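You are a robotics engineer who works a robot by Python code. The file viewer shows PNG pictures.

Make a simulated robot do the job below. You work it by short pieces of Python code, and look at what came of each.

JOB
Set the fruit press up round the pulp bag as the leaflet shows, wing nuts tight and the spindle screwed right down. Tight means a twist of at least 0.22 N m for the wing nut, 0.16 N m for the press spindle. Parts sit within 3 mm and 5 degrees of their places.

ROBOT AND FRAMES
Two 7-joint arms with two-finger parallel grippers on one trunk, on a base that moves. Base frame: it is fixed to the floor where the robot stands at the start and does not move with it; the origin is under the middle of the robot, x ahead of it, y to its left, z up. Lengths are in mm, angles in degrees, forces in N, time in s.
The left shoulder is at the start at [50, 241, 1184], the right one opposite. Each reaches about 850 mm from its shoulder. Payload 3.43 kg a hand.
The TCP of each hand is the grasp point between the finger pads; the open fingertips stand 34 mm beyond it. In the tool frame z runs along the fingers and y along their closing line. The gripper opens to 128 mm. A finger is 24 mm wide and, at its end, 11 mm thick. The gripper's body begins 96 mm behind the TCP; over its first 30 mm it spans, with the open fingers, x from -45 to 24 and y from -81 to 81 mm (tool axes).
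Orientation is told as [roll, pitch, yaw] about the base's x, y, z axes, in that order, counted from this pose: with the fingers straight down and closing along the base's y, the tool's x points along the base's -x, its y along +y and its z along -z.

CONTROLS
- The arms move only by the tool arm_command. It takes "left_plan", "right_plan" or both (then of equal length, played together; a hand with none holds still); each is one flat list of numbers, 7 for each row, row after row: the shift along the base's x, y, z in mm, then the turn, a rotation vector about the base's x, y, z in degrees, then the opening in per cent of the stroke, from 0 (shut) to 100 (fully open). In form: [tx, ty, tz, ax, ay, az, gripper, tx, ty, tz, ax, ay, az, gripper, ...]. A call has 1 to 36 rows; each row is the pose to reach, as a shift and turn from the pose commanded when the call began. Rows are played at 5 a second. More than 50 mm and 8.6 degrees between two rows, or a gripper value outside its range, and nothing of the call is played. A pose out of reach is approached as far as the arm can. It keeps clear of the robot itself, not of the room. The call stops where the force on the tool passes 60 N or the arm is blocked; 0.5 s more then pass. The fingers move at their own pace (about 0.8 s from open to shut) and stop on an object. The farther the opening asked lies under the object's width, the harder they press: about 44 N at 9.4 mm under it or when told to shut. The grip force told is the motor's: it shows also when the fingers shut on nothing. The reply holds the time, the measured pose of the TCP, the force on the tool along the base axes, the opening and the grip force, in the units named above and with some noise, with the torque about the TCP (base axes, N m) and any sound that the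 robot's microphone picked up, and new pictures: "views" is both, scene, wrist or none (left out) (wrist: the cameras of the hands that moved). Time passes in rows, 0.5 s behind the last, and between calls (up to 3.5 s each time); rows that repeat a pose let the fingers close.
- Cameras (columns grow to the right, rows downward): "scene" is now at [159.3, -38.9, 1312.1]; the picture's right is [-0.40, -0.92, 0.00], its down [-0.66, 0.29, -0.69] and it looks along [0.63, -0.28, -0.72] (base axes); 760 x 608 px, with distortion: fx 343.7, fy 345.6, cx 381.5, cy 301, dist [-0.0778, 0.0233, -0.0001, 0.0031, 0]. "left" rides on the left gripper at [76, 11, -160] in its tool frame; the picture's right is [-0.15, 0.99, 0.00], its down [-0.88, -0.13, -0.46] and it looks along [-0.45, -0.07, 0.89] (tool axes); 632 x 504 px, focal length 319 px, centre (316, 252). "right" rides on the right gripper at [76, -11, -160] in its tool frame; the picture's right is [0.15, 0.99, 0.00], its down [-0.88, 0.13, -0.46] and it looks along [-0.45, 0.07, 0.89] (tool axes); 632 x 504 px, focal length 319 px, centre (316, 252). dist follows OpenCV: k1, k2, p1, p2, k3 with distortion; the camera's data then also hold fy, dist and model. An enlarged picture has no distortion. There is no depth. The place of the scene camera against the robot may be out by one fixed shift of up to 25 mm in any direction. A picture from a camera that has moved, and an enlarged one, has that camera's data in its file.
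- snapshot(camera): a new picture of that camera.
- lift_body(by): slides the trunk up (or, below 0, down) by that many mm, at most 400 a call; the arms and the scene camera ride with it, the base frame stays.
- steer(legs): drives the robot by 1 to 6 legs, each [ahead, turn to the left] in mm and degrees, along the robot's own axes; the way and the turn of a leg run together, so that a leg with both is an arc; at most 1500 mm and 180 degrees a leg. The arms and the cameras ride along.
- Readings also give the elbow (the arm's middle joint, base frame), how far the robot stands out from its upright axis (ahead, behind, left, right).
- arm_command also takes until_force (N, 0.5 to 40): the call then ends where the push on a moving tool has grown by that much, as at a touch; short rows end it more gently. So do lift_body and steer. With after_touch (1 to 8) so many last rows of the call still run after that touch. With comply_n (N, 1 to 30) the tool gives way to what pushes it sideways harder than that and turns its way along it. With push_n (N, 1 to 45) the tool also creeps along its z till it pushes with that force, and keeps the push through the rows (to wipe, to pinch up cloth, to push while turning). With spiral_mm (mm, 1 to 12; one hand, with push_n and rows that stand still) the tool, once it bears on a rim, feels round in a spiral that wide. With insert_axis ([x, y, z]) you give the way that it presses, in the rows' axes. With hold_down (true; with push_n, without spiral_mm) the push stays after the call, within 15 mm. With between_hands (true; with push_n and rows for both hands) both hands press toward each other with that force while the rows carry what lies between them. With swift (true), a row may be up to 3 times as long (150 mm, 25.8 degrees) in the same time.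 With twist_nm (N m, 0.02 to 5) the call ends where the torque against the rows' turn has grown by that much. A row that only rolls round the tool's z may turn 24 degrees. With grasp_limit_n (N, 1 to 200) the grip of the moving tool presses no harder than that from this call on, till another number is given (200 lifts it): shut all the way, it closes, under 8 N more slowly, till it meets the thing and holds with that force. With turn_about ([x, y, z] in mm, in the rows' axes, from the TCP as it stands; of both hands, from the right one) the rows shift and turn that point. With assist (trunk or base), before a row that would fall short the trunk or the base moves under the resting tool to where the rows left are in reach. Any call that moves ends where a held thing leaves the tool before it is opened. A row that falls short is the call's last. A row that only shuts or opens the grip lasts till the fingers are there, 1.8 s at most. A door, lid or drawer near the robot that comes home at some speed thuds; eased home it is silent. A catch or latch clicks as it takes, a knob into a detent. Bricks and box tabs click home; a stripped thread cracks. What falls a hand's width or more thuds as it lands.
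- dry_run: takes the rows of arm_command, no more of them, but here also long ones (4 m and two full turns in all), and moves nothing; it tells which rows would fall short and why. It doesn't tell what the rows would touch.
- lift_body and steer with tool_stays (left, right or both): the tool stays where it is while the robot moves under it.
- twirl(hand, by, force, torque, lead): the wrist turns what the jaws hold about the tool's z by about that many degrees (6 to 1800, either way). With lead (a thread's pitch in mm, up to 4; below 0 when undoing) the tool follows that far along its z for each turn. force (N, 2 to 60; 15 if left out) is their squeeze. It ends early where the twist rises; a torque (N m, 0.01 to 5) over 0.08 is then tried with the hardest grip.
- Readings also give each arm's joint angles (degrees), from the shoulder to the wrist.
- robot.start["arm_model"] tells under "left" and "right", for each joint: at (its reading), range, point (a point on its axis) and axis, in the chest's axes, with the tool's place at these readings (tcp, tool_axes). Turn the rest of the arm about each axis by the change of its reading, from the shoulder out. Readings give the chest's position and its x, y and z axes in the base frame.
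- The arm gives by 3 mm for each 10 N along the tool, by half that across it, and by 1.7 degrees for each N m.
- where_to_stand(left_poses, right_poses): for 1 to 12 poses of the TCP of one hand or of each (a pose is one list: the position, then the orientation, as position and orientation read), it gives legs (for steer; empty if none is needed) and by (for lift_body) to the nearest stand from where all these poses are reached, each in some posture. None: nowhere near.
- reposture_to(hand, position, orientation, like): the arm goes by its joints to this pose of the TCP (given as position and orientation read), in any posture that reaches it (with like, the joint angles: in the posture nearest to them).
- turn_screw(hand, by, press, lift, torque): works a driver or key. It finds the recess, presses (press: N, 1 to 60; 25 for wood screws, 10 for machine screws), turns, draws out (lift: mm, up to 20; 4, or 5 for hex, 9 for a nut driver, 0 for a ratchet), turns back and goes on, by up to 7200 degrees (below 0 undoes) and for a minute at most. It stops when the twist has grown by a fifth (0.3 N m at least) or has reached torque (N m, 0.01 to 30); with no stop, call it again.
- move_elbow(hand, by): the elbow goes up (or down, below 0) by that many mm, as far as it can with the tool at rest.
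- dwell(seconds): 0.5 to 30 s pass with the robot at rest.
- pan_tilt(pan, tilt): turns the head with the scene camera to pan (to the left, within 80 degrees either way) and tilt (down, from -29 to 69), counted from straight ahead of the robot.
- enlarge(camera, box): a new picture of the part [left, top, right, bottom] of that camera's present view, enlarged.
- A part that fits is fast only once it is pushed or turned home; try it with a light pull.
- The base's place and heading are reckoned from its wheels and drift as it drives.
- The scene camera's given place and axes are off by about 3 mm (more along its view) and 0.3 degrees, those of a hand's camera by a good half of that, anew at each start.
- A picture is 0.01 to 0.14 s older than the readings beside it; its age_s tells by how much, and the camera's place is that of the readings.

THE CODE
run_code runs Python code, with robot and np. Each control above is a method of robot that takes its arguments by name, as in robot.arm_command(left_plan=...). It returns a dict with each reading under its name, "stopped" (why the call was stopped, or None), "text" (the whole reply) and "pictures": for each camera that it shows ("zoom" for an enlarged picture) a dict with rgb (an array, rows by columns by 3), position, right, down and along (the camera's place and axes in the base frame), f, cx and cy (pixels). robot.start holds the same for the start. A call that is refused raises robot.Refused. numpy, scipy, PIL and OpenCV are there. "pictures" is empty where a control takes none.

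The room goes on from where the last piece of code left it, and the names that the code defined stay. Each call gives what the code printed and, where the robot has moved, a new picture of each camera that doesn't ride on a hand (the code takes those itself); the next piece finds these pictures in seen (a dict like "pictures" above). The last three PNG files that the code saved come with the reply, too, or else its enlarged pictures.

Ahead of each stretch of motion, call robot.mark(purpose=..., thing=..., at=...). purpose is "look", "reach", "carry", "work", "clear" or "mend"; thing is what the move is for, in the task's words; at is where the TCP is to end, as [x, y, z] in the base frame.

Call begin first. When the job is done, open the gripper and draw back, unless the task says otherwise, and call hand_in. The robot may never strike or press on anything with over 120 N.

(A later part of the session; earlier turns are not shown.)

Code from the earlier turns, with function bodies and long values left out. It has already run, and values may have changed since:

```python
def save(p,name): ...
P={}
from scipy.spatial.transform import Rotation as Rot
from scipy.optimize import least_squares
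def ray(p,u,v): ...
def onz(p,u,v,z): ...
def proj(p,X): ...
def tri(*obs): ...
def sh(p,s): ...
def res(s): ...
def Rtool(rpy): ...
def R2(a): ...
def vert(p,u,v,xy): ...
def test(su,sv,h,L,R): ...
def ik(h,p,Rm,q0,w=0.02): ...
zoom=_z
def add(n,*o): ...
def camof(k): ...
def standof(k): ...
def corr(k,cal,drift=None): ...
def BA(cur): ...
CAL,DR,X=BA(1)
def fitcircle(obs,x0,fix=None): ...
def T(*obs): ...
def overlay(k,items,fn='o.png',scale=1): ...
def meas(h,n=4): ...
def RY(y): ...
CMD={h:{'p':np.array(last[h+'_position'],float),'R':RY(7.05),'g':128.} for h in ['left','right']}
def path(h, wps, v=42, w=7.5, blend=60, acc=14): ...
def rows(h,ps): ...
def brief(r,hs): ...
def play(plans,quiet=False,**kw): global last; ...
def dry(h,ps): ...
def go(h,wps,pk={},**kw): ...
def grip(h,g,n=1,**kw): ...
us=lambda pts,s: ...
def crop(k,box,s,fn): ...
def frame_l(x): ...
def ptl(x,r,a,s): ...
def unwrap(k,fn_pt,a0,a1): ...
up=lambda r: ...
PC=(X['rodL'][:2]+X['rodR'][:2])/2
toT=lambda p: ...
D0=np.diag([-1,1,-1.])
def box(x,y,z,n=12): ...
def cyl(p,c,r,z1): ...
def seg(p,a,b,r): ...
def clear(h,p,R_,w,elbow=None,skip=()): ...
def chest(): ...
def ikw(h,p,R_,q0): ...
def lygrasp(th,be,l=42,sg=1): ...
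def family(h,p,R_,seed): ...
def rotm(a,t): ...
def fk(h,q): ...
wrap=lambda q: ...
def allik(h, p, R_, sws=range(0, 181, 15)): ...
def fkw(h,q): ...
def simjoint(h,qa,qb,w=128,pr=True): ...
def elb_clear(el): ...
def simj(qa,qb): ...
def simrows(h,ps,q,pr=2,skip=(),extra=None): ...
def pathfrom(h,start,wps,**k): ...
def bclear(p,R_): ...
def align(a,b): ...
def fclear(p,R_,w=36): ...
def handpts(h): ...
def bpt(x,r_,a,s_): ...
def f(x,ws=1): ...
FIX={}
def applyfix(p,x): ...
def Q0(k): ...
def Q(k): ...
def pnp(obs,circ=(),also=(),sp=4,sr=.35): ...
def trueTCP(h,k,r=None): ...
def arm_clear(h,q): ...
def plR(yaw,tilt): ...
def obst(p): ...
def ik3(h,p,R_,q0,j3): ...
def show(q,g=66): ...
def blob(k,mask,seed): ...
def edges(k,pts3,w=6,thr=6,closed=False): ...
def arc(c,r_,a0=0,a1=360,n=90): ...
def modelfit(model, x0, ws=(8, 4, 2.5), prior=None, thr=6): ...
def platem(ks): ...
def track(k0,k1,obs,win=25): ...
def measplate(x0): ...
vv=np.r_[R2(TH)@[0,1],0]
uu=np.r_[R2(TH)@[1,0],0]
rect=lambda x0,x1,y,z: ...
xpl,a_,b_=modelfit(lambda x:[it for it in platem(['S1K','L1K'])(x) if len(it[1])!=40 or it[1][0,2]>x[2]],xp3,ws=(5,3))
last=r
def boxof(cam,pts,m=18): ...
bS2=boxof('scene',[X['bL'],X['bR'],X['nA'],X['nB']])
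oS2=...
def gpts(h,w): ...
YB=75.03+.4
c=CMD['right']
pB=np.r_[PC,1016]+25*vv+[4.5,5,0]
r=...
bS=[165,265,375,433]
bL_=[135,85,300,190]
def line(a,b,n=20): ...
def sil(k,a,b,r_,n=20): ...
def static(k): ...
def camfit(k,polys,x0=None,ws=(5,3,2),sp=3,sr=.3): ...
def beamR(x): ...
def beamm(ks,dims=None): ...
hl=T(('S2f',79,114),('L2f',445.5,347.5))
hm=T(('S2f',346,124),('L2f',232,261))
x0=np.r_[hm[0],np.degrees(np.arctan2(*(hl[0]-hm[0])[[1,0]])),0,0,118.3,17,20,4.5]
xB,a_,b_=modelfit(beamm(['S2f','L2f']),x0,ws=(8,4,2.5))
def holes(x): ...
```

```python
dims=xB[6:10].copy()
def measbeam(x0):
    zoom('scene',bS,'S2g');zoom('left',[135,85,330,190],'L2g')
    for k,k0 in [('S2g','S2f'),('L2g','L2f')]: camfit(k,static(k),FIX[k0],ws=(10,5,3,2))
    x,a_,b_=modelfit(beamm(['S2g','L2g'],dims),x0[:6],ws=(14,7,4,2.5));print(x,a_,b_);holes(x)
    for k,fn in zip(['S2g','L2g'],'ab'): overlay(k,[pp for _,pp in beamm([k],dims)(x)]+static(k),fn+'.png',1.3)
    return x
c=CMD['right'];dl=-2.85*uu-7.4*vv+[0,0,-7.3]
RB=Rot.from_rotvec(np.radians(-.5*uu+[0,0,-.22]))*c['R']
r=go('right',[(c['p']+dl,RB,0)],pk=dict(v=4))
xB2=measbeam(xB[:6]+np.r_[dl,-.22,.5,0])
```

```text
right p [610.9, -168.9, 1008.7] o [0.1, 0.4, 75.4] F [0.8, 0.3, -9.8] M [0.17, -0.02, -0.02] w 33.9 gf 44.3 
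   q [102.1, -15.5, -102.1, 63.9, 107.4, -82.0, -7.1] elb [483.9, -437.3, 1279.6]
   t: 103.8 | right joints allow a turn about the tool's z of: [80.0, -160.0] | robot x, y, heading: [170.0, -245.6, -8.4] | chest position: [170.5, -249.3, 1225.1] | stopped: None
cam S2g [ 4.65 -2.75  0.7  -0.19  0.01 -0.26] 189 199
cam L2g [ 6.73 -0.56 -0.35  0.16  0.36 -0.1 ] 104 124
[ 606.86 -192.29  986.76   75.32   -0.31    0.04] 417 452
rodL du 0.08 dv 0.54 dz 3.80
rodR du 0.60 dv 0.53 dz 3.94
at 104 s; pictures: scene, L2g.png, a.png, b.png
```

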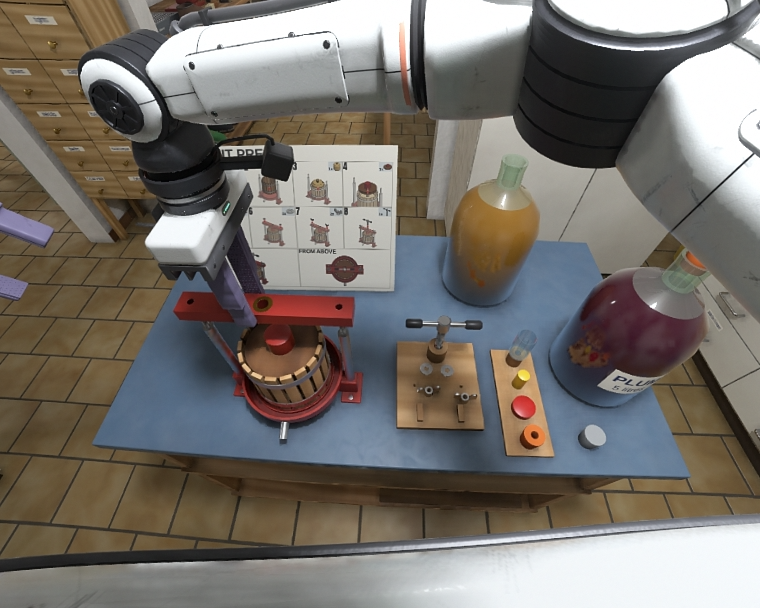

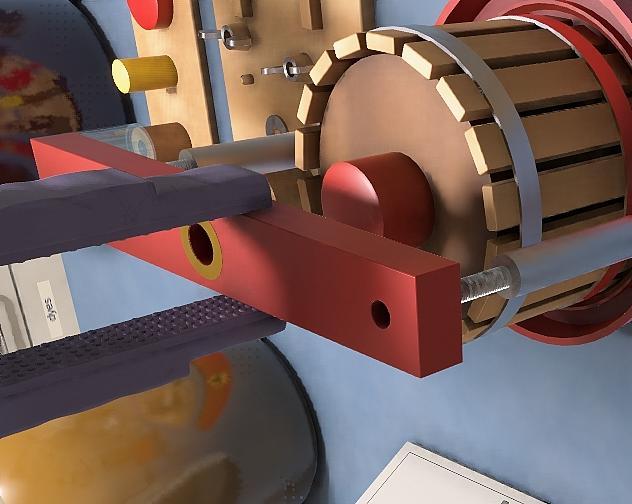

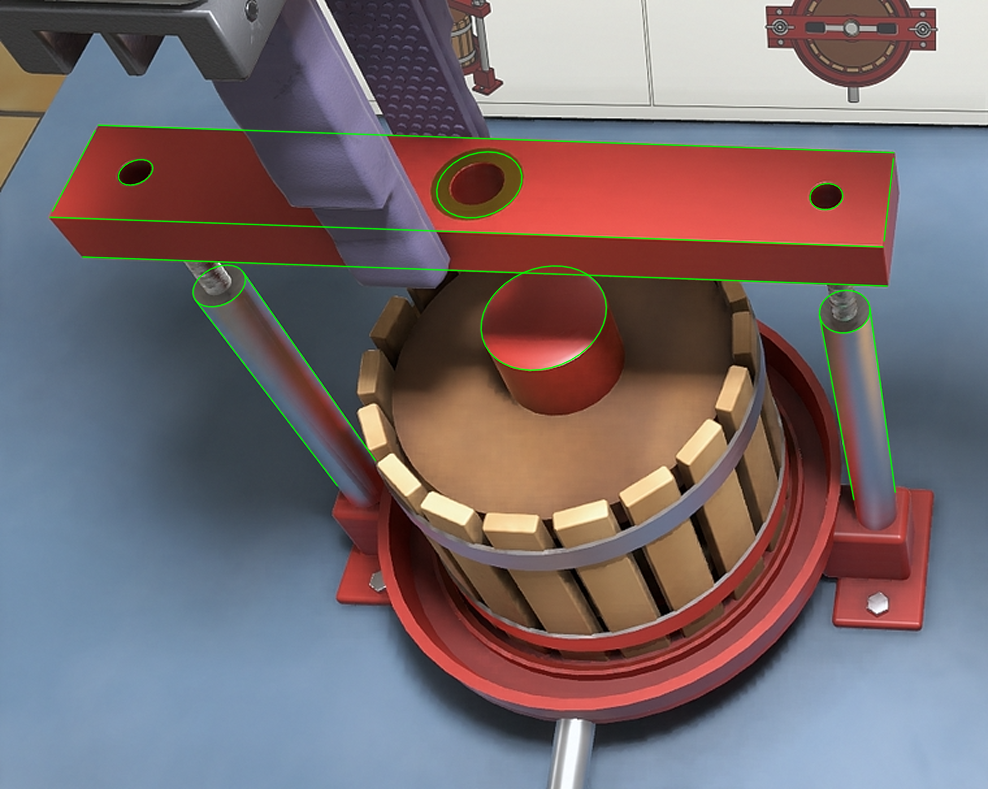

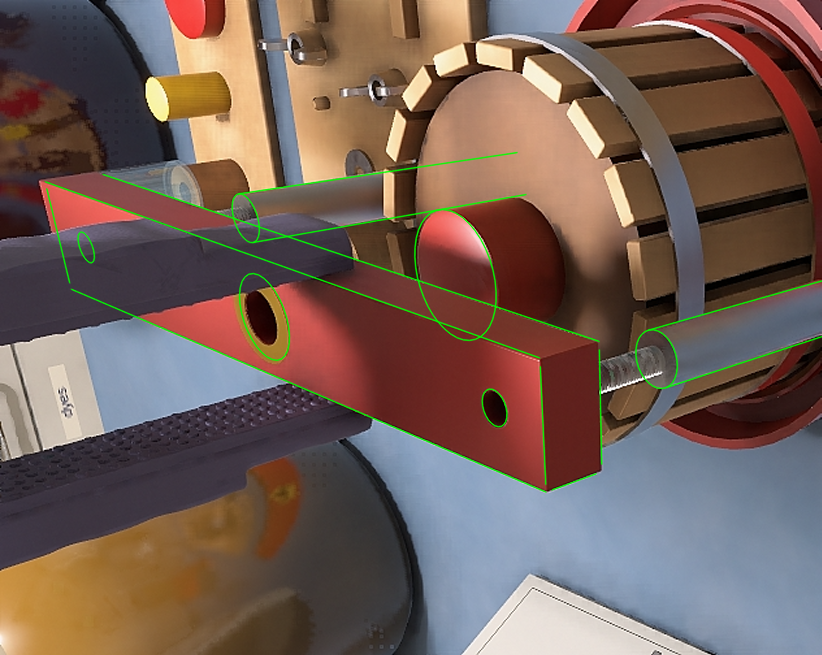

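```python
c=CMD['right'];dl=-.3*uu-.35*vv;RB=RY(-.1)*c['R'];p_prev=np.array(last['right_position'])
r=go('right',[(c['p']+dl+[0,0,-1.5],RB,0),(c['p']+dl+[0,0,-44],RB,0)],pk=dict(v=2.6,blend=0),until_force=6)
xB3=measbeam(xB2+np.r_[dl[:2],r['right_position'][2]-p_prev[2],-.1,0,0])
```

```text
right p [612.4, -169.4, 987.6] o [0.2, 0.6, 75.2] F [0.2, 2.6, -10.6] M [0.23, -0.08, 0.04] w 33.9 gf 43.9 
   q [99.8, -15.8, -103.3, 63.6, 105.9, -80.8, -6.8] elb [487.8, -438.8, 1270.6]
   t: 106.2 | right joints allow a turn about the tool's z of: [110.0, -160.0] | robot x, y, heading: [170.0, -245.5, -8.4] | chest position: [170.0, -248.5, 1224.7] | stopped in row 10 (right hand): the force on the tool changed by as much as was asked; the commanded pose now lies on the row's line, as far along as the tool got | stopped: stopped in row 10 (right hand): the force on the tool changed by as much as was asked; the commanded pose now lies on the row's line, as far along as the tool got
cam S2g [ 4.5  -2.86  0.57 -0.19 -0.02 -0.22] 150 153
cam L2g [ 6.69  1.31  0.51  0.05  0.42 -0.08] 94 105
[ 607.24 -192.95  966.53   74.92    0.02   -0.09] 411 459
rodL du 1.36 dv -0.10 dz -17.00
rodR du 0.49 dv -0.12 dz -15.73
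at 106 s; pictures: scene, L2g.png, a.png, b.png
```

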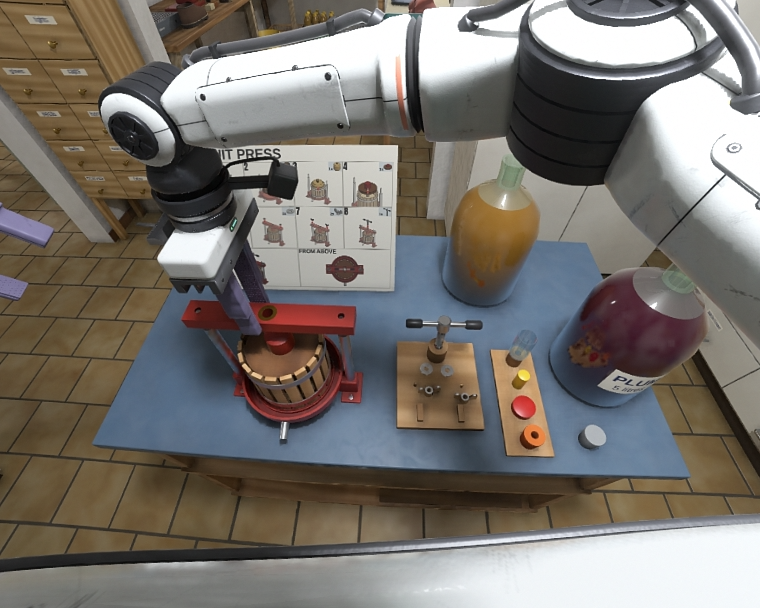

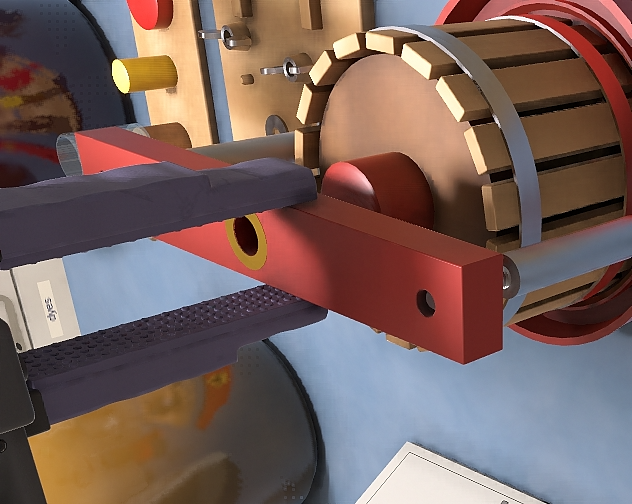

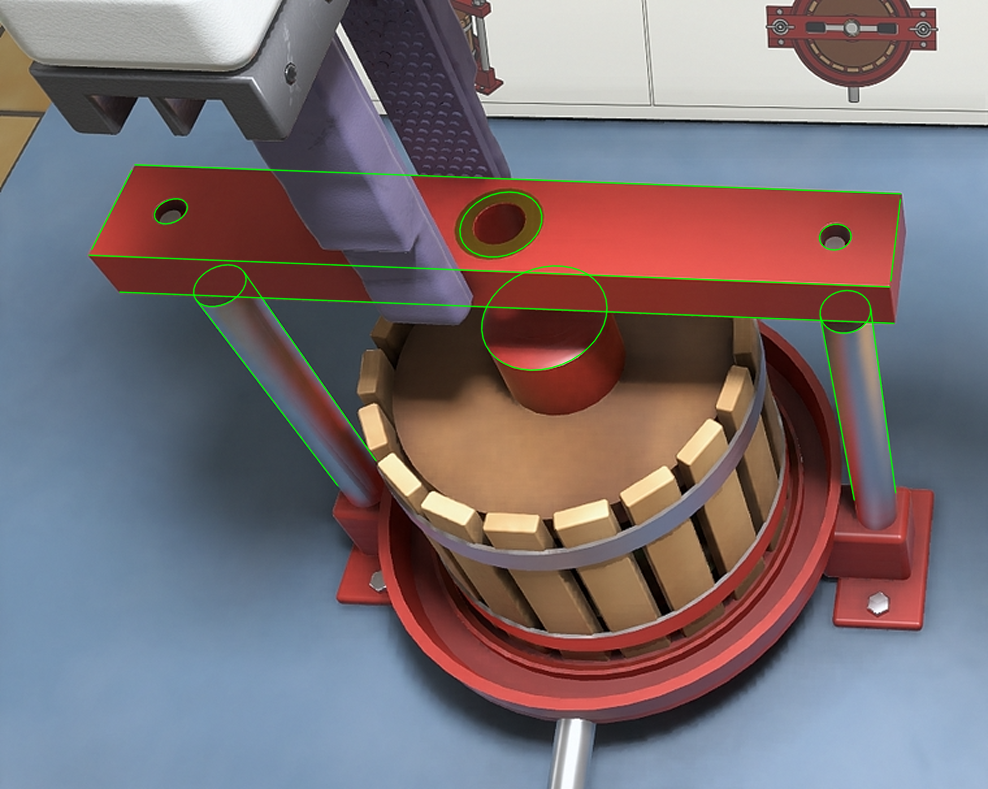

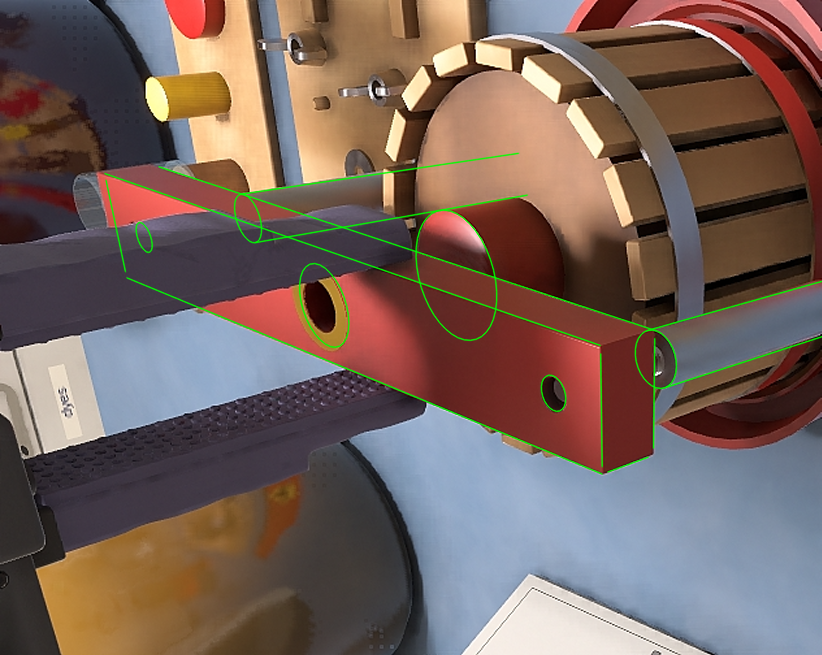

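```python
c=CMD['right'];dl=-.4*uu+.5*vv;RB=Rot.from_rotvec(np.radians(.2*uu+[0,0,.1]))*c['R'];p_prev=np.array(last['right_position'])
r=go('right',[(c['p']+dl+[0,0,-1.5],RB,0),(c['p']+dl+[0,0,-27],RB,0)],pk=dict(v=3,blend=0),until_force=15)
xB4=measbeam(xB3+np.r_[dl[:2],r['right_position'][2]-p_prev[2],0,0,0])
```

```text
right p [611.0, -169.9, 968.9] o [0.0, 0.2, 75.1] F [-1.7, 0.4, 5.5] M [0.29, -0.12, 0.12] w 34.1 gf 43.9 
   q [97.5, -15.7, -104.3, 64.0, 104.0, -78.9, -6.5] elb [485.9, -436.0, 1256.6]
   t: 108.5 | right joints allow a turn about the tool's z of: [110.0, -160.0] | robot x, y, heading: [170.0, -245.6, -8.4] | chest position: [169.5, -249.5, 1224.5] | stopped: None
cam S2g [ 4.7  -3.16  0.6  -0.16 -0.   -0.23] 108 110
cam L2g [ 7.02 -1.51  1.33 -0.01  0.35 -0.19] 46 55
[ 606.6  -194.59  947.43   74.76   -1.34   -0.14] 208 292
rodL du 1.46 dv -1.41 dz -33.71
rodR du 0.03 dv -1.37 dz -37.19
at 109 s; pictures: scene, L2g.png, a.png, b.png
```

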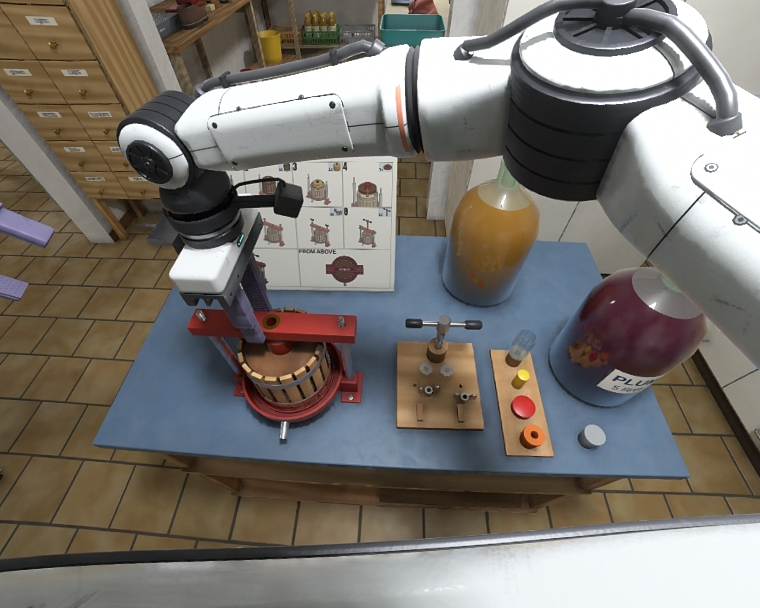

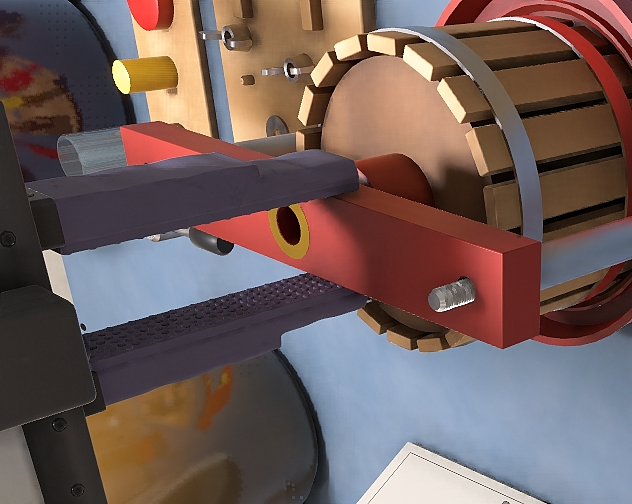

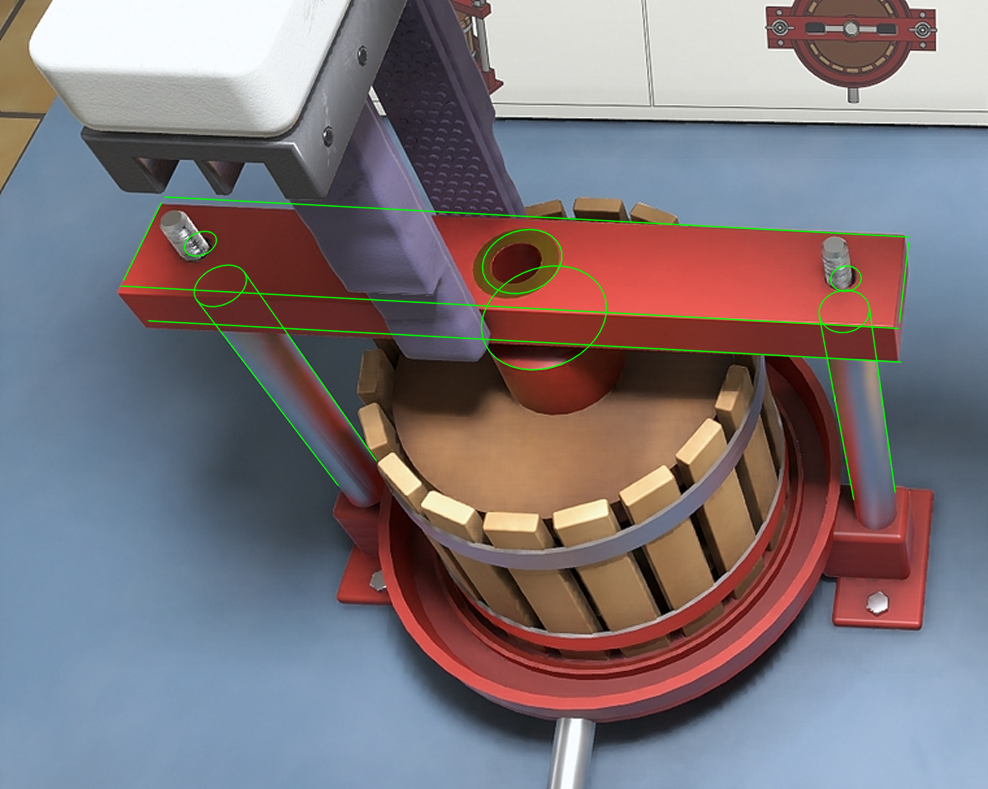

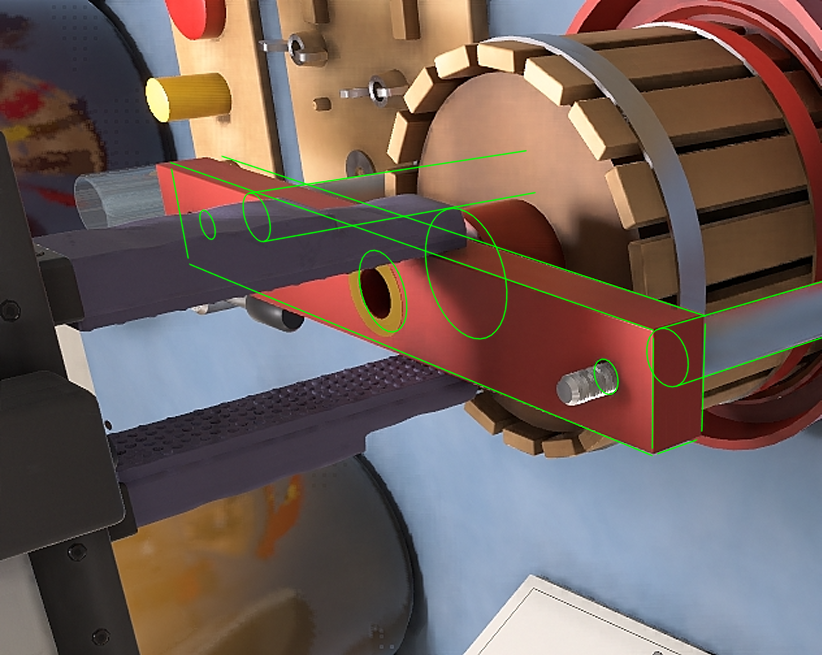

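```python
for n,p in [('wA',[582,-431,785]),('nA',[536,-421,787])]:
    for yw in [-15,75]:
        ps=path('left',[([600,-100,1090],yw,40),([p[0],p[1],1060],yw,40),(p,yw,40)]);print(n,yw,dry('left',ps))
        q=np.array(last['left_joint angles'])
        for pp,R_,g in ps: q,e,el=ikw('left',pp,R_,q)
        print(q.round(),e,el)
qs=Q('S2b');FIX['S2b']=np.zeros(6);pnp(oS2,sp=6,sr=.5);qs=Q('S2b')
for n in ['wA','wB']:
    print(n,modelfit(lambda x:[('S2b',arc([x[0],x[1],752.7],x[2],n=40)),('S2b',arc([x[0],x[1],752.7],x[3],n=24))],[*X[n][:2],12,4.3],ws=(4,2.5)))
print('holder',modelfit(lambda x:[('S2b',arc([*X['sp'][:2],x[0]],x[1],n=60))],[781,17],ws=(10,5,2.5)))
```

```text
wA -15 left hand would fall short: row 7, 8, 9, 10, 11, 12, 13, 14, 15, 16, 17, 18, 19, 20, 21, 22, 23 (row 7: the arm would meet the other arm; short by 22.0 mm and 5.0 degrees; no clear posture reaches the last pose from here; it does with the base 100.0 mm ahead and 0.0 to the left; it does with the tool turned by [-14.0, 4.0, 0.0] degrees about the base axes; with assist the robot looks for a place from which the rows are in reach)
[  75.  -16. -113.   53.  -90.   66. -114.] 0.0005614514685036895 [ 517.08 -163.46 1141.91]
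wA 75 left hand would fall short: row 13, 14, 15, 16, 17, 18, 19, 20, 21, 22, 23, 24, 25, 26, 27, 28 (row 13: the arm would meet the other arm; short by 15.0 mm and 2.0 degrees; no clear posture reaches the last pose from here; it does with the base 100.0 mm ahead and 0.0 to the left; it does with the tool turned by [-4.0, -14.0, 0.0] degrees about the base axes; with assist the robot looks for a place from which the rows are in reach)
[  76.  -16. -114.   53.  -89.   66.  -24.] 0.000576524388001248 [ 517.21 -164.6  1144.39]
nA -15 left hand would fall short: row 7, 8, 9, 10, 11, 12, 13, 14, 15, 16, 17, 18, 19, 20, 21, 22, 23 (row 7: the arm would meet the other arm; short by 21.0 mm and 5.0 degrees; another posture of the arm reaches the last pose; with assist the robot looks for a place from which the rows are in reach)
[  78.  -13. -116.   67.  -93.   64. -103.] 0.0003378634300996593 [ 527.24 -150.12 1153.22]
nA 75 left hand would fall short: row 13, 14, 15, 16, 17, 18, 19, 20, 21, 22, 23, 24, 25, 26, 27, 28 (row 13: the arm would meet the other arm; short by 13.0 mm and 2.0 degrees; another posture of the arm reaches the last pose; with assist the robot looks for a place from which the rows are in reach)
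[  78.  -14. -117.   67.  -91.   64.  -13.] 0.0003472198882815381 [ 527.29 -151.79 1156.6 ]
pnp [ 6.95 -4.67  0.4  -0.01  0.17 -0.08] res [ 0.7  0.8  0.1 -0.6 -0.5  0.2 -0.7 -0.1 -0.4 -1.1  0.2 -0.1 -0.2  0.5
  0.  -0.2  0.2  0.  -0.1 -1.   0.6  1.5]
wA (array([ 582.3 , -431.09,   12.  ,    4.36]), 61, 63)
wB (array([ 570.26, -468.28,   11.99,    4.35]), 64, 64)
holder (array([786.65,  17.94]), 53, 54)
at 109 s; pictures: scene
```

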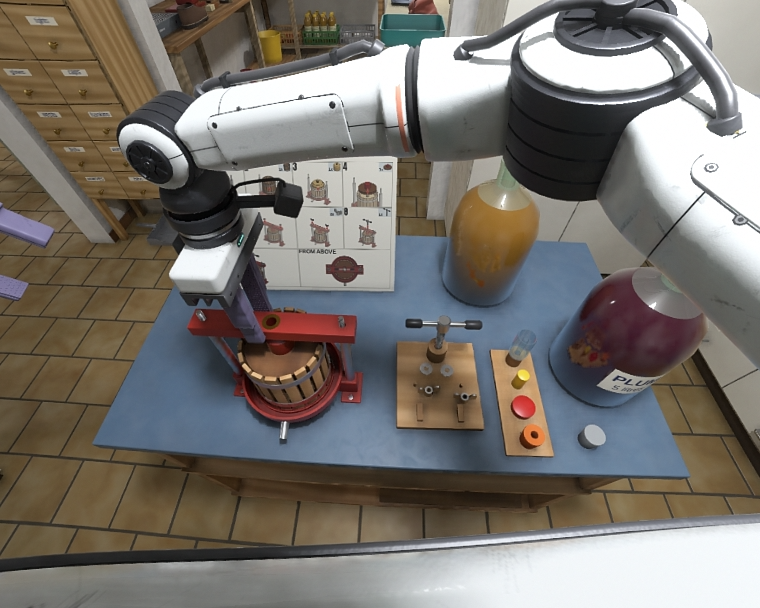

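```python
robot.mark(purpose='clear',thing='cross beam',at=[611,-172,1030])
c=CMD['right'];r=play({'right':[(c['p']+[0,0,4],c['R'],46),(c['p']+[0,0,6],c['R'],48)]},quiet=True)
X['wA']=np.array([582.2,-431.0,752.7]);X['wB']=np.array([570.1,-468.2,752.7])
robot.mark(purpose='reach',thing='washer',at=[568,-468,785])
YW=-14.6;c=CMD['right'];hv=X['wB']-14*uu+[0,0,58]
wps=[(c['p']+[0,0,70],72,48),(hv-12*uu+[0,25,210],10,34),(hv-8*uu+[0,0,90],YW,29),(hv,YW,29)]
ps=path('right',wps,blend=[30,70,30],v=38);q=np.array(r['right_joint angles'])
for i,(p,R_,g) in enumerate(ps):
    q,e,el=ikw('right',p,R_,q)
    if i%3==0 or i==len(ps)-1: show(q,g)
print(dry('right',ps))
r=play({'right':ps});zoom('right',[170,70,450,330],'R2h')
print(proj(Q0('R2h'),[X[n] for n in ['nA','nB','wA','wB']]))
```

```text
[ 612. -169.  976.] [  98.  -16. -104.   64.  104.  -80.   -6.] [ 487. -436. 1262.] (283, 263, 270) [(60, 'fing', 'rodL'), (107, 'fing', 'rodR')]
    [ 603. -207. 1034.] [ 105.   -7. -100.   74.  108.  -83.    7.] [ 484. -481. 1302.] (267, 247, 256) [(74, 'fing', 'rodR'), (100, 'fing', 'rodL')]
    [ 579. -303. 1029.] [ 109.   11. -104.   95.  108.  -78.   31.] [ 468. -577. 1319.] (215, 195, 205) [(32, 'fing', 'rodR'), (146, 'fing', 'spindle')]
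    [ 555. -396. 1020.] [ 112.   28. -110.  109.  106.  -76.   49.] [ 427. -659. 1325.] (192, 173, 183) [(75, 'fing', 'rodR'), (122, 'fing', 'spindle')]
    [ 547. -451.  954.] [ 108.   36. -118.  114.   97.  -69.   68.] [ 408. -696. 1296.] (150, 145, 155) [(62, 'fing', 'spindle'), (122, 'fing', 'rodR')]
    [ 554. -464.  844.] [  95.   33. -124.  106.   85.  -58.   79.] [ 427. -686. 1238.] (95, 89, 99) [(24, 'fing', 'spindle'), (70, 'body', 'spindle')]
    [ 557. -465.  811.] [  91.   31. -126.  102.   83.  -56.   79.] [ 433. -678. 1219.] (83, 73, 83) [(21, 'fing', 'spindle'), (37, 'body', 'spindle')]
every row is in reach
right p [556.6, -463.9, 812.4] o [-0.4, -0.3, -14.6] F [0.2, 0.9, -0.1] M [-0.01, 0.03, -0.01] w 30.2 gf 0.0 
   q [91.2, 30.6, -125.4, 102.2, 82.6, -56.1, 79.7] elb [433.8, -680.0, 1217.3]
   t: 114.1 | right joints allow a turn about the tool's z of: [90.0, -250.0] | robot x, y, heading: [170.0, -245.6, -8.4] | chest position: [170.3, -247.8, 1224.7] | stopped: None
[[454.11 216.36]
 [275.2  159.5 ]
 [427.09 327.22]
 [329.66 309.07]]
at 114 s; pictures: scene, R2h.png
```

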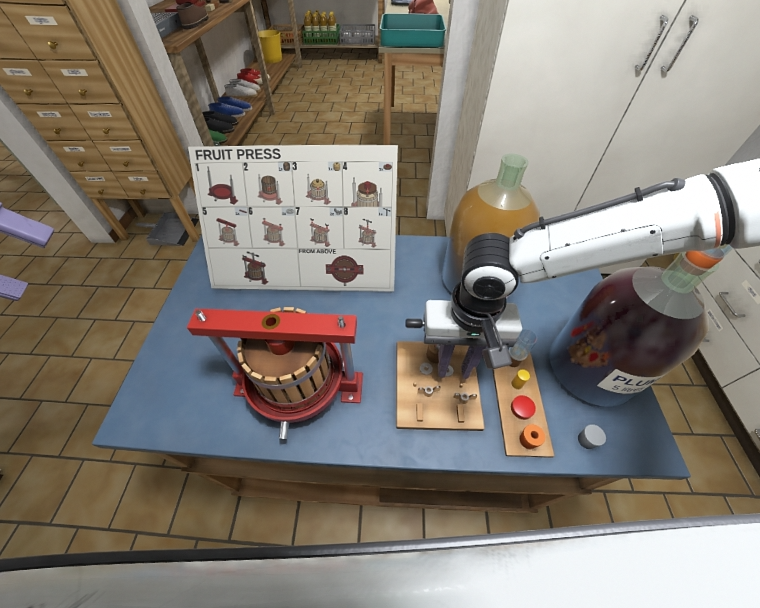

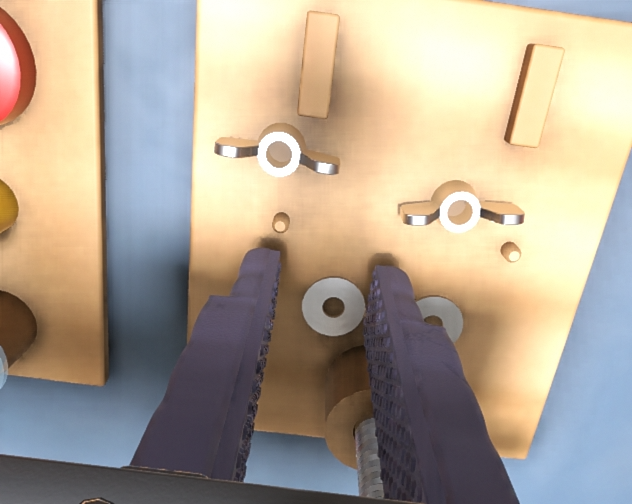

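```python
CAMT={'right':dict(p=np.array([76,-11,-160.])),'left':dict(p=np.array([76,11,-160.]))}
def toolcal(h,k,r):
    # camera pose in the tool frame from a picture and its readings
    Rm=RY(r[h+'_orientation']).as_matrix()@D0;p=P[k];A=np.array([p['right'],p['down'],p['along']]).T
    return Rm.T@(p['position']-np.array(r[h+'_position'])),Rm.T@A
print(toolcal('right','R2h',last));print(toolcal('right','right0',robot.start));print(toolcal('left','left0',robot.start))
def toolpose(h,k):
    # tool pose implied by the picture's (uncorrected-mount) camera pose, carried through drift and FIX
    s=1 if h=='left' else -1;al=np.array([-.45,-.0663*s,.8905]);al/=np.linalg.norm(al);ri=np.array([-.1457*s,.9893,0]);ri-=al*(ri@al);ri/=np.linalg.norm(ri);At=np.stack([ri,np.cross(al,ri),al],1)
    e=CAL[h[0].upper()];At2=At@Rot.from_rotvec(np.radians(e[3:6])).as_matrix();pt=CAMT[h]['p']+At@e[:3]
    q=Q(k);Rm=np.array([q['right'],q['down'],q['along']]).T@At2.T;return q['position']-Rm@pt,Rm
def fingers(h,k,w):
    t,Rm=toolpose(h,k);return [t+np.array([[12,s*w/2,-60],[12,s*w/2,34],[12,s*(w/2+11),34],[12,s*w/2,34],[-12,s*w/2,34],[-12,s*w/2,-60]])@Rm.T for s in (1,-1)]
pnp([('R2h',n,u,v) for n,u,v in [('nA',460,212),('nB',279,154.5),('wB',333.5,307)]],sp=3,sr=.15)
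t_,Rm=toolpose('right','R2h');print(t_,Rot.from_matrix(Rm@D0).as_euler('xyz',degrees=True),toT(X['wB'])-toT(t_))
overlay('R2h',fingers('right','R2h',30.2)+[[*X['wA'],12],[*X['wB'],12]],'a.png',2)
```

```text
(array([  74.45,  -10.4 , -160.72]), array([[ 0.14, -0.88, -0.45],
       [ 0.99,  0.13,  0.07],
       [-0.  , -0.45,  0.89]]))
(array([  76.58,   -9.93, -160.1 ]), array([[ 0.15, -0.88, -0.45],
       [ 0.99,  0.13,  0.07],
       [ 0.  , -0.46,  0.89]]))
(array([  75.  ,    9.75, -160.25]), array([[-0.15, -0.88, -0.45],
       [ 0.99, -0.13, -0.07],
       [ 0.  , -0.45,  0.89]]))
pnp [ 1.7  -1.62 -1.91 -0.01  0.   -0.02] res [-0.1  0.3 -0.   0.1  0.  -0.5]
[ 554.91 -468.63  811.19] [ -0.36  -0.27 -15.07] [14.58  4.31]
at 114 s; pictures: a.png
```

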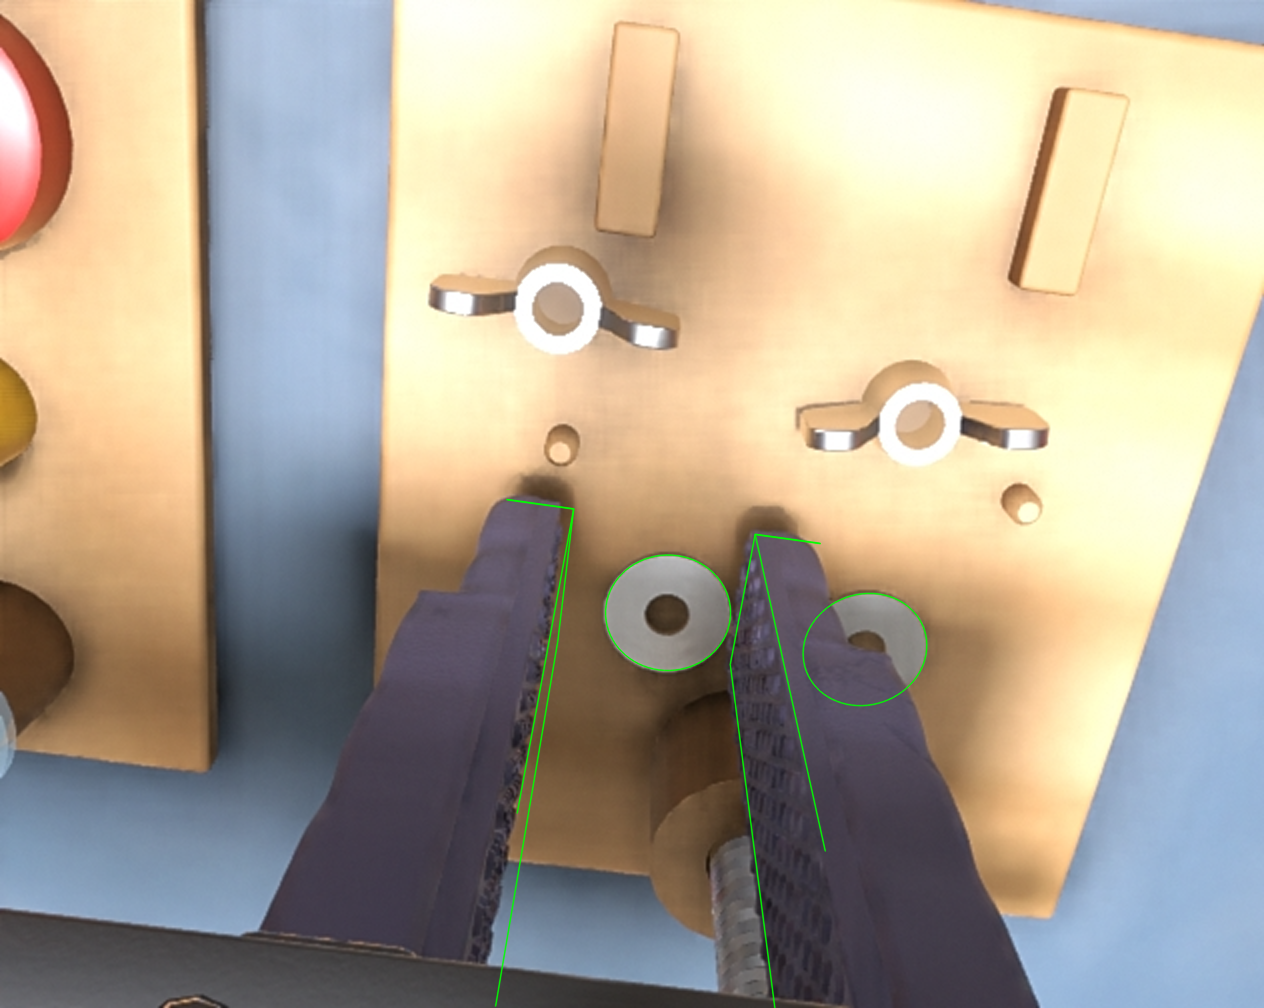

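```python
CAMT['right']['p']=np.array([76,-9.5,-160.])
c=CMD['right'];RW=Rot.from_rotvec(np.radians(.3*uu+.2*vv))*c['R']
r=go('right',[(c['p']+11.6*uu+4.1*vv+[0,0,-19.5],RW,29)],pk=dict(v=8))
zoom('right',[230,150,420,310],'R2i')
def washcam(k,names,x0):
    return camfit(k,[arc(X[n],r_,n=40) for n in names for r_ in (12,4.35)],x0,ws=(14,7,4,2.5),sp=5,sr=.05)
print(proj(applyfix(Q0('R2i'),FIX['R2h']),[X[n] for n in ['nA','nB','wA','wB']]))
washcam('R2i',['wA','wB'],FIX['R2h']);t_,Rm=toolpose('right','R2i');print(t_,toT(X['wB'])-toT(t_+34*Rm[:,2]))
overlay('R2i',fingers('right','R2i',r['right_gripper_width'])+[[*X['wA'],12],[*X['wB'],12]],'a.png',1.7)
```

```text
right p [568.3, -464.3, 792.4] o [0.3, 0.5, -14.6] F [0.5, -0.7, 0.0] M [0.0, -0.01, -0.01] w 30.2 gf 0.1 
   q [88.0, 28.9, -124.9, 96.9, 83.5, -54.6, 76.4] elb [440.0, -669.5, 1202.8]
   t: 115.1 | right joints allow a turn about the tool's z of: [100.0, -250.0] | robot x, y, heading: [170.0, -245.6, -8.4] | chest position: [170.4, -247.8, 1224.8] | stopped: None
[[518.23  66.92]
 [188.37 -40.36]
 [465.06 273.42]
 [288.5  240.63]]
cam R2i [ 2.63 -0.62 -1.57 -0.    0.   -0.03] 107 117
[ 565.94 -468.74  790.81] [4.09 1.47]
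at 115 s; pictures: scene, R2i.png, a.png
```

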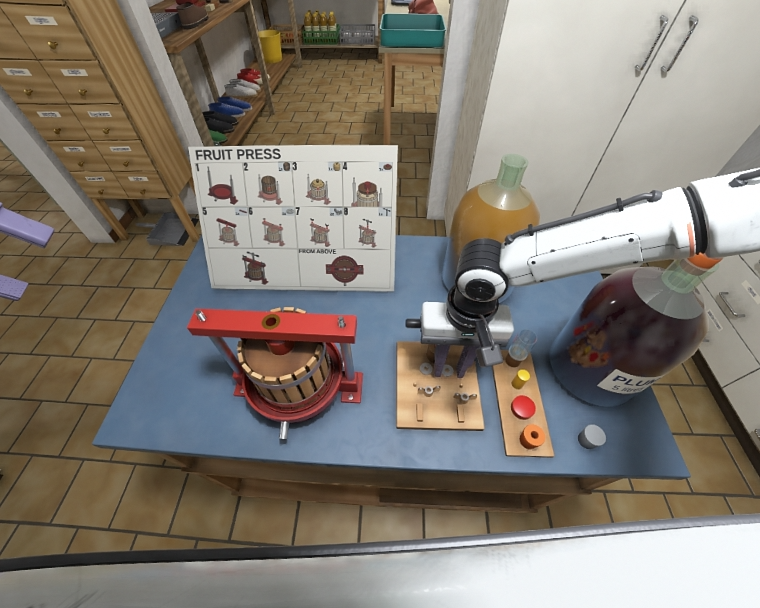

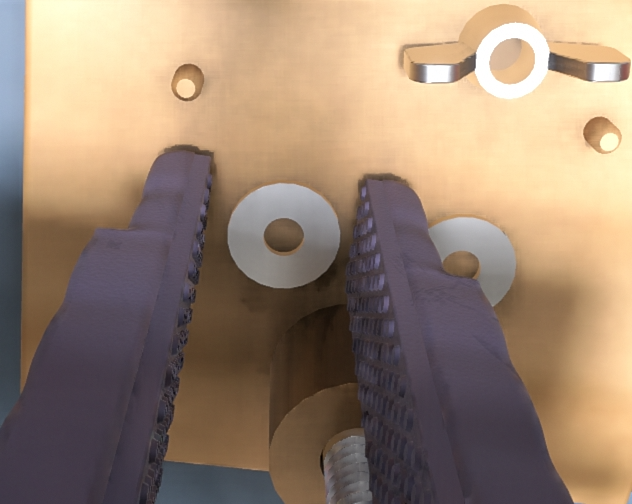

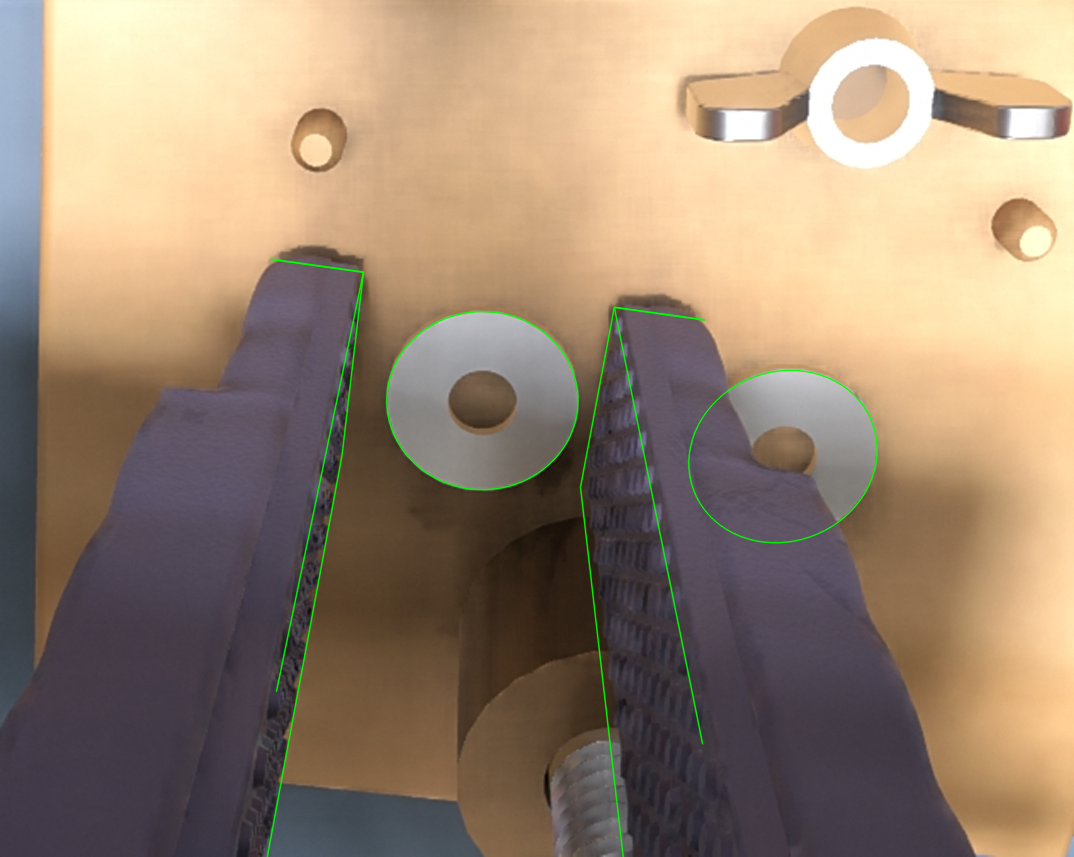

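```python
c=CMD['right'];RW=Rot.from_rotvec(np.radians(-.1*uu-.2*vv))*c['R'];dl=1.2*uu+.3*vv
pt=c['p']+dl;zprev=last['right_position'][2]
r=go('right',[(pt+[0,0,-1.5],RW,29),(pt+[0,0,-12],RW,29)],pk=dict(v=1.2,blend=0),until_force=2.5)
CMD['right']['R']=RW
zoom('right',[230,150,420,310],'R2j');washcam('R2j',['wA','wB'],FIX['R2i']);t_,Rm=toolpose('right','R2j');print(t_,toT(X['wB'])-toT(t_+34*Rm[:,2]))
zoom('scene',[410,340,500,410],'b')
```

```text
right p [569.4, -464.2, 785.6] o [0.3, -0.3, -14.6] F [-0.7, 0.6, 0.0] M [0.01, 0.0, -0.02] w 30.2 gf 0.1 
   q [87.2, 28.9, -125.1, 96.4, 82.2, -53.9, 76.8] elb [437.7, -671.1, 1200.4]
   t: 117.5 | right joints allow a turn about the tool's z of: [100.0, -250.0] | robot x, y, heading: [170.0, -245.5, -8.4] | chest position: [170.3, -247.6, 1224.7] | stopped in row 10 (right hand): the force on the tool changed by as much as was asked; the commanded pose now lies on the row's line, as far along as the tool got | stopped: stopped in row 10 (right hand): the force on the tool changed by as much as was asked; the commanded pose now lies on the row's line, as far along as the tool got
cam R2j [ 2.73 -0.08 -2.91 -0.    0.   -0.03] 117 123
[ 567.02 -470.41  784.78] [2.3  2.81]
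at 118 s; pictures: scene, R2j.png, b.png
```

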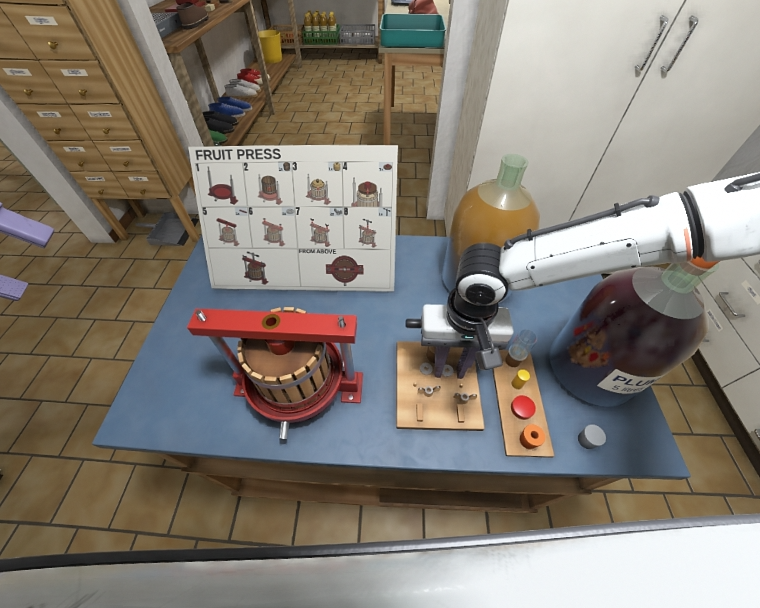

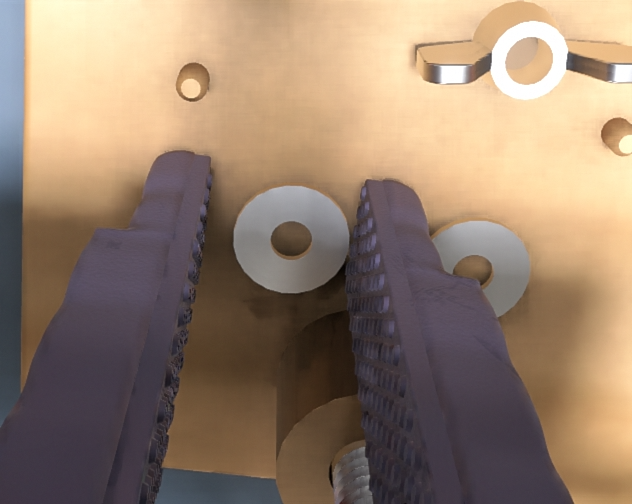

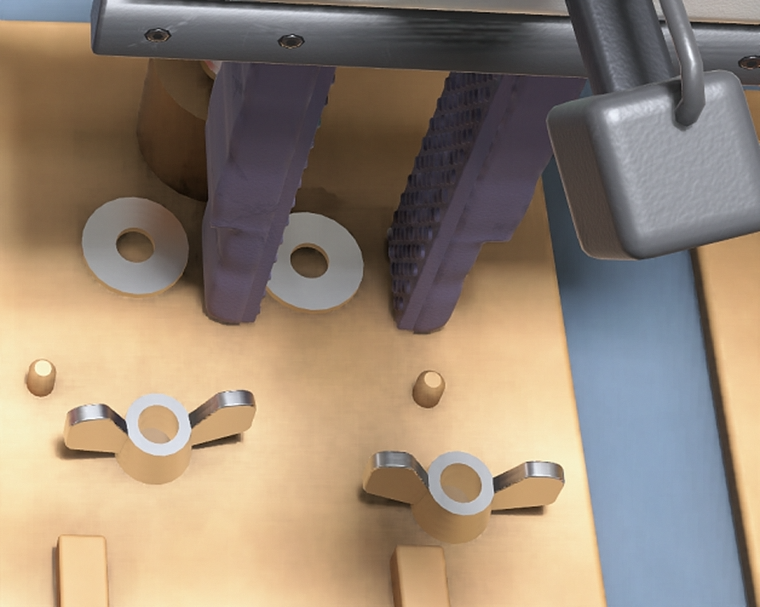

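```python
c=CMD['right'];r=play({'right':[(c['p']-[0,0,.5],RW,30)]},grasp_limit_n=14,quiet=True)
r=grip('right',0,2);print(r.get('right_mean force'))
if r['right_gripper_width']>18:
    robot.mark(purpose='carry',thing='washer',at=[580,-290,983])
    c=CMD['right'];r=go('right',[(c['p']-5*uu+[0,0,25],RW,0)],pk=dict(v=10))
zoom('right',[230,150,420,310],'R2k');zoom('scene',[410,340,500,410],'b')
```

```text
right p [569.3, -464.0, 785.5] o [-0.1, -0.1, -14.5] F [-0.3, 0.5, 0.4] M [0.0, 0.0, 0.01] w 21.4 gf 12.1 
   q [87.2, 28.5, -125.1, 96.3, 82.2, -54.3, 77.1] elb [439.8, -670.6, 1200.2]
   t: 119.3 | right joints allow a turn about the tool's z of: [100.0, -250.0] | robot x, y, heading: [170.0, -245.6, -8.4] | chest position: [170.3, -247.7, 1224.8] | stopped: None
[-0.02, 0.32, 0.01]
right p [565.5, -462.7, 811.2] o [-0.1, -0.3, -14.7] F [-0.9, -1.1, -0.2] M [-0.01, 0.0, 0.02] w 21.4 gf 12.2 
   q [90.1, 30.3, -124.0, 100.2, 83.0, -56.7, 78.1] elb [437.5, -675.0, 1213.6]
   t: 120.2 | right joints allow a turn about the tool's z of: [90.0, -250.0] | robot x, y, heading: [170.0, -245.6, -8.4] | chest position: [170.2, -247.6, 1224.8] | stopped: None
at 120 s; pictures: scene, R2k.png, b.png
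```

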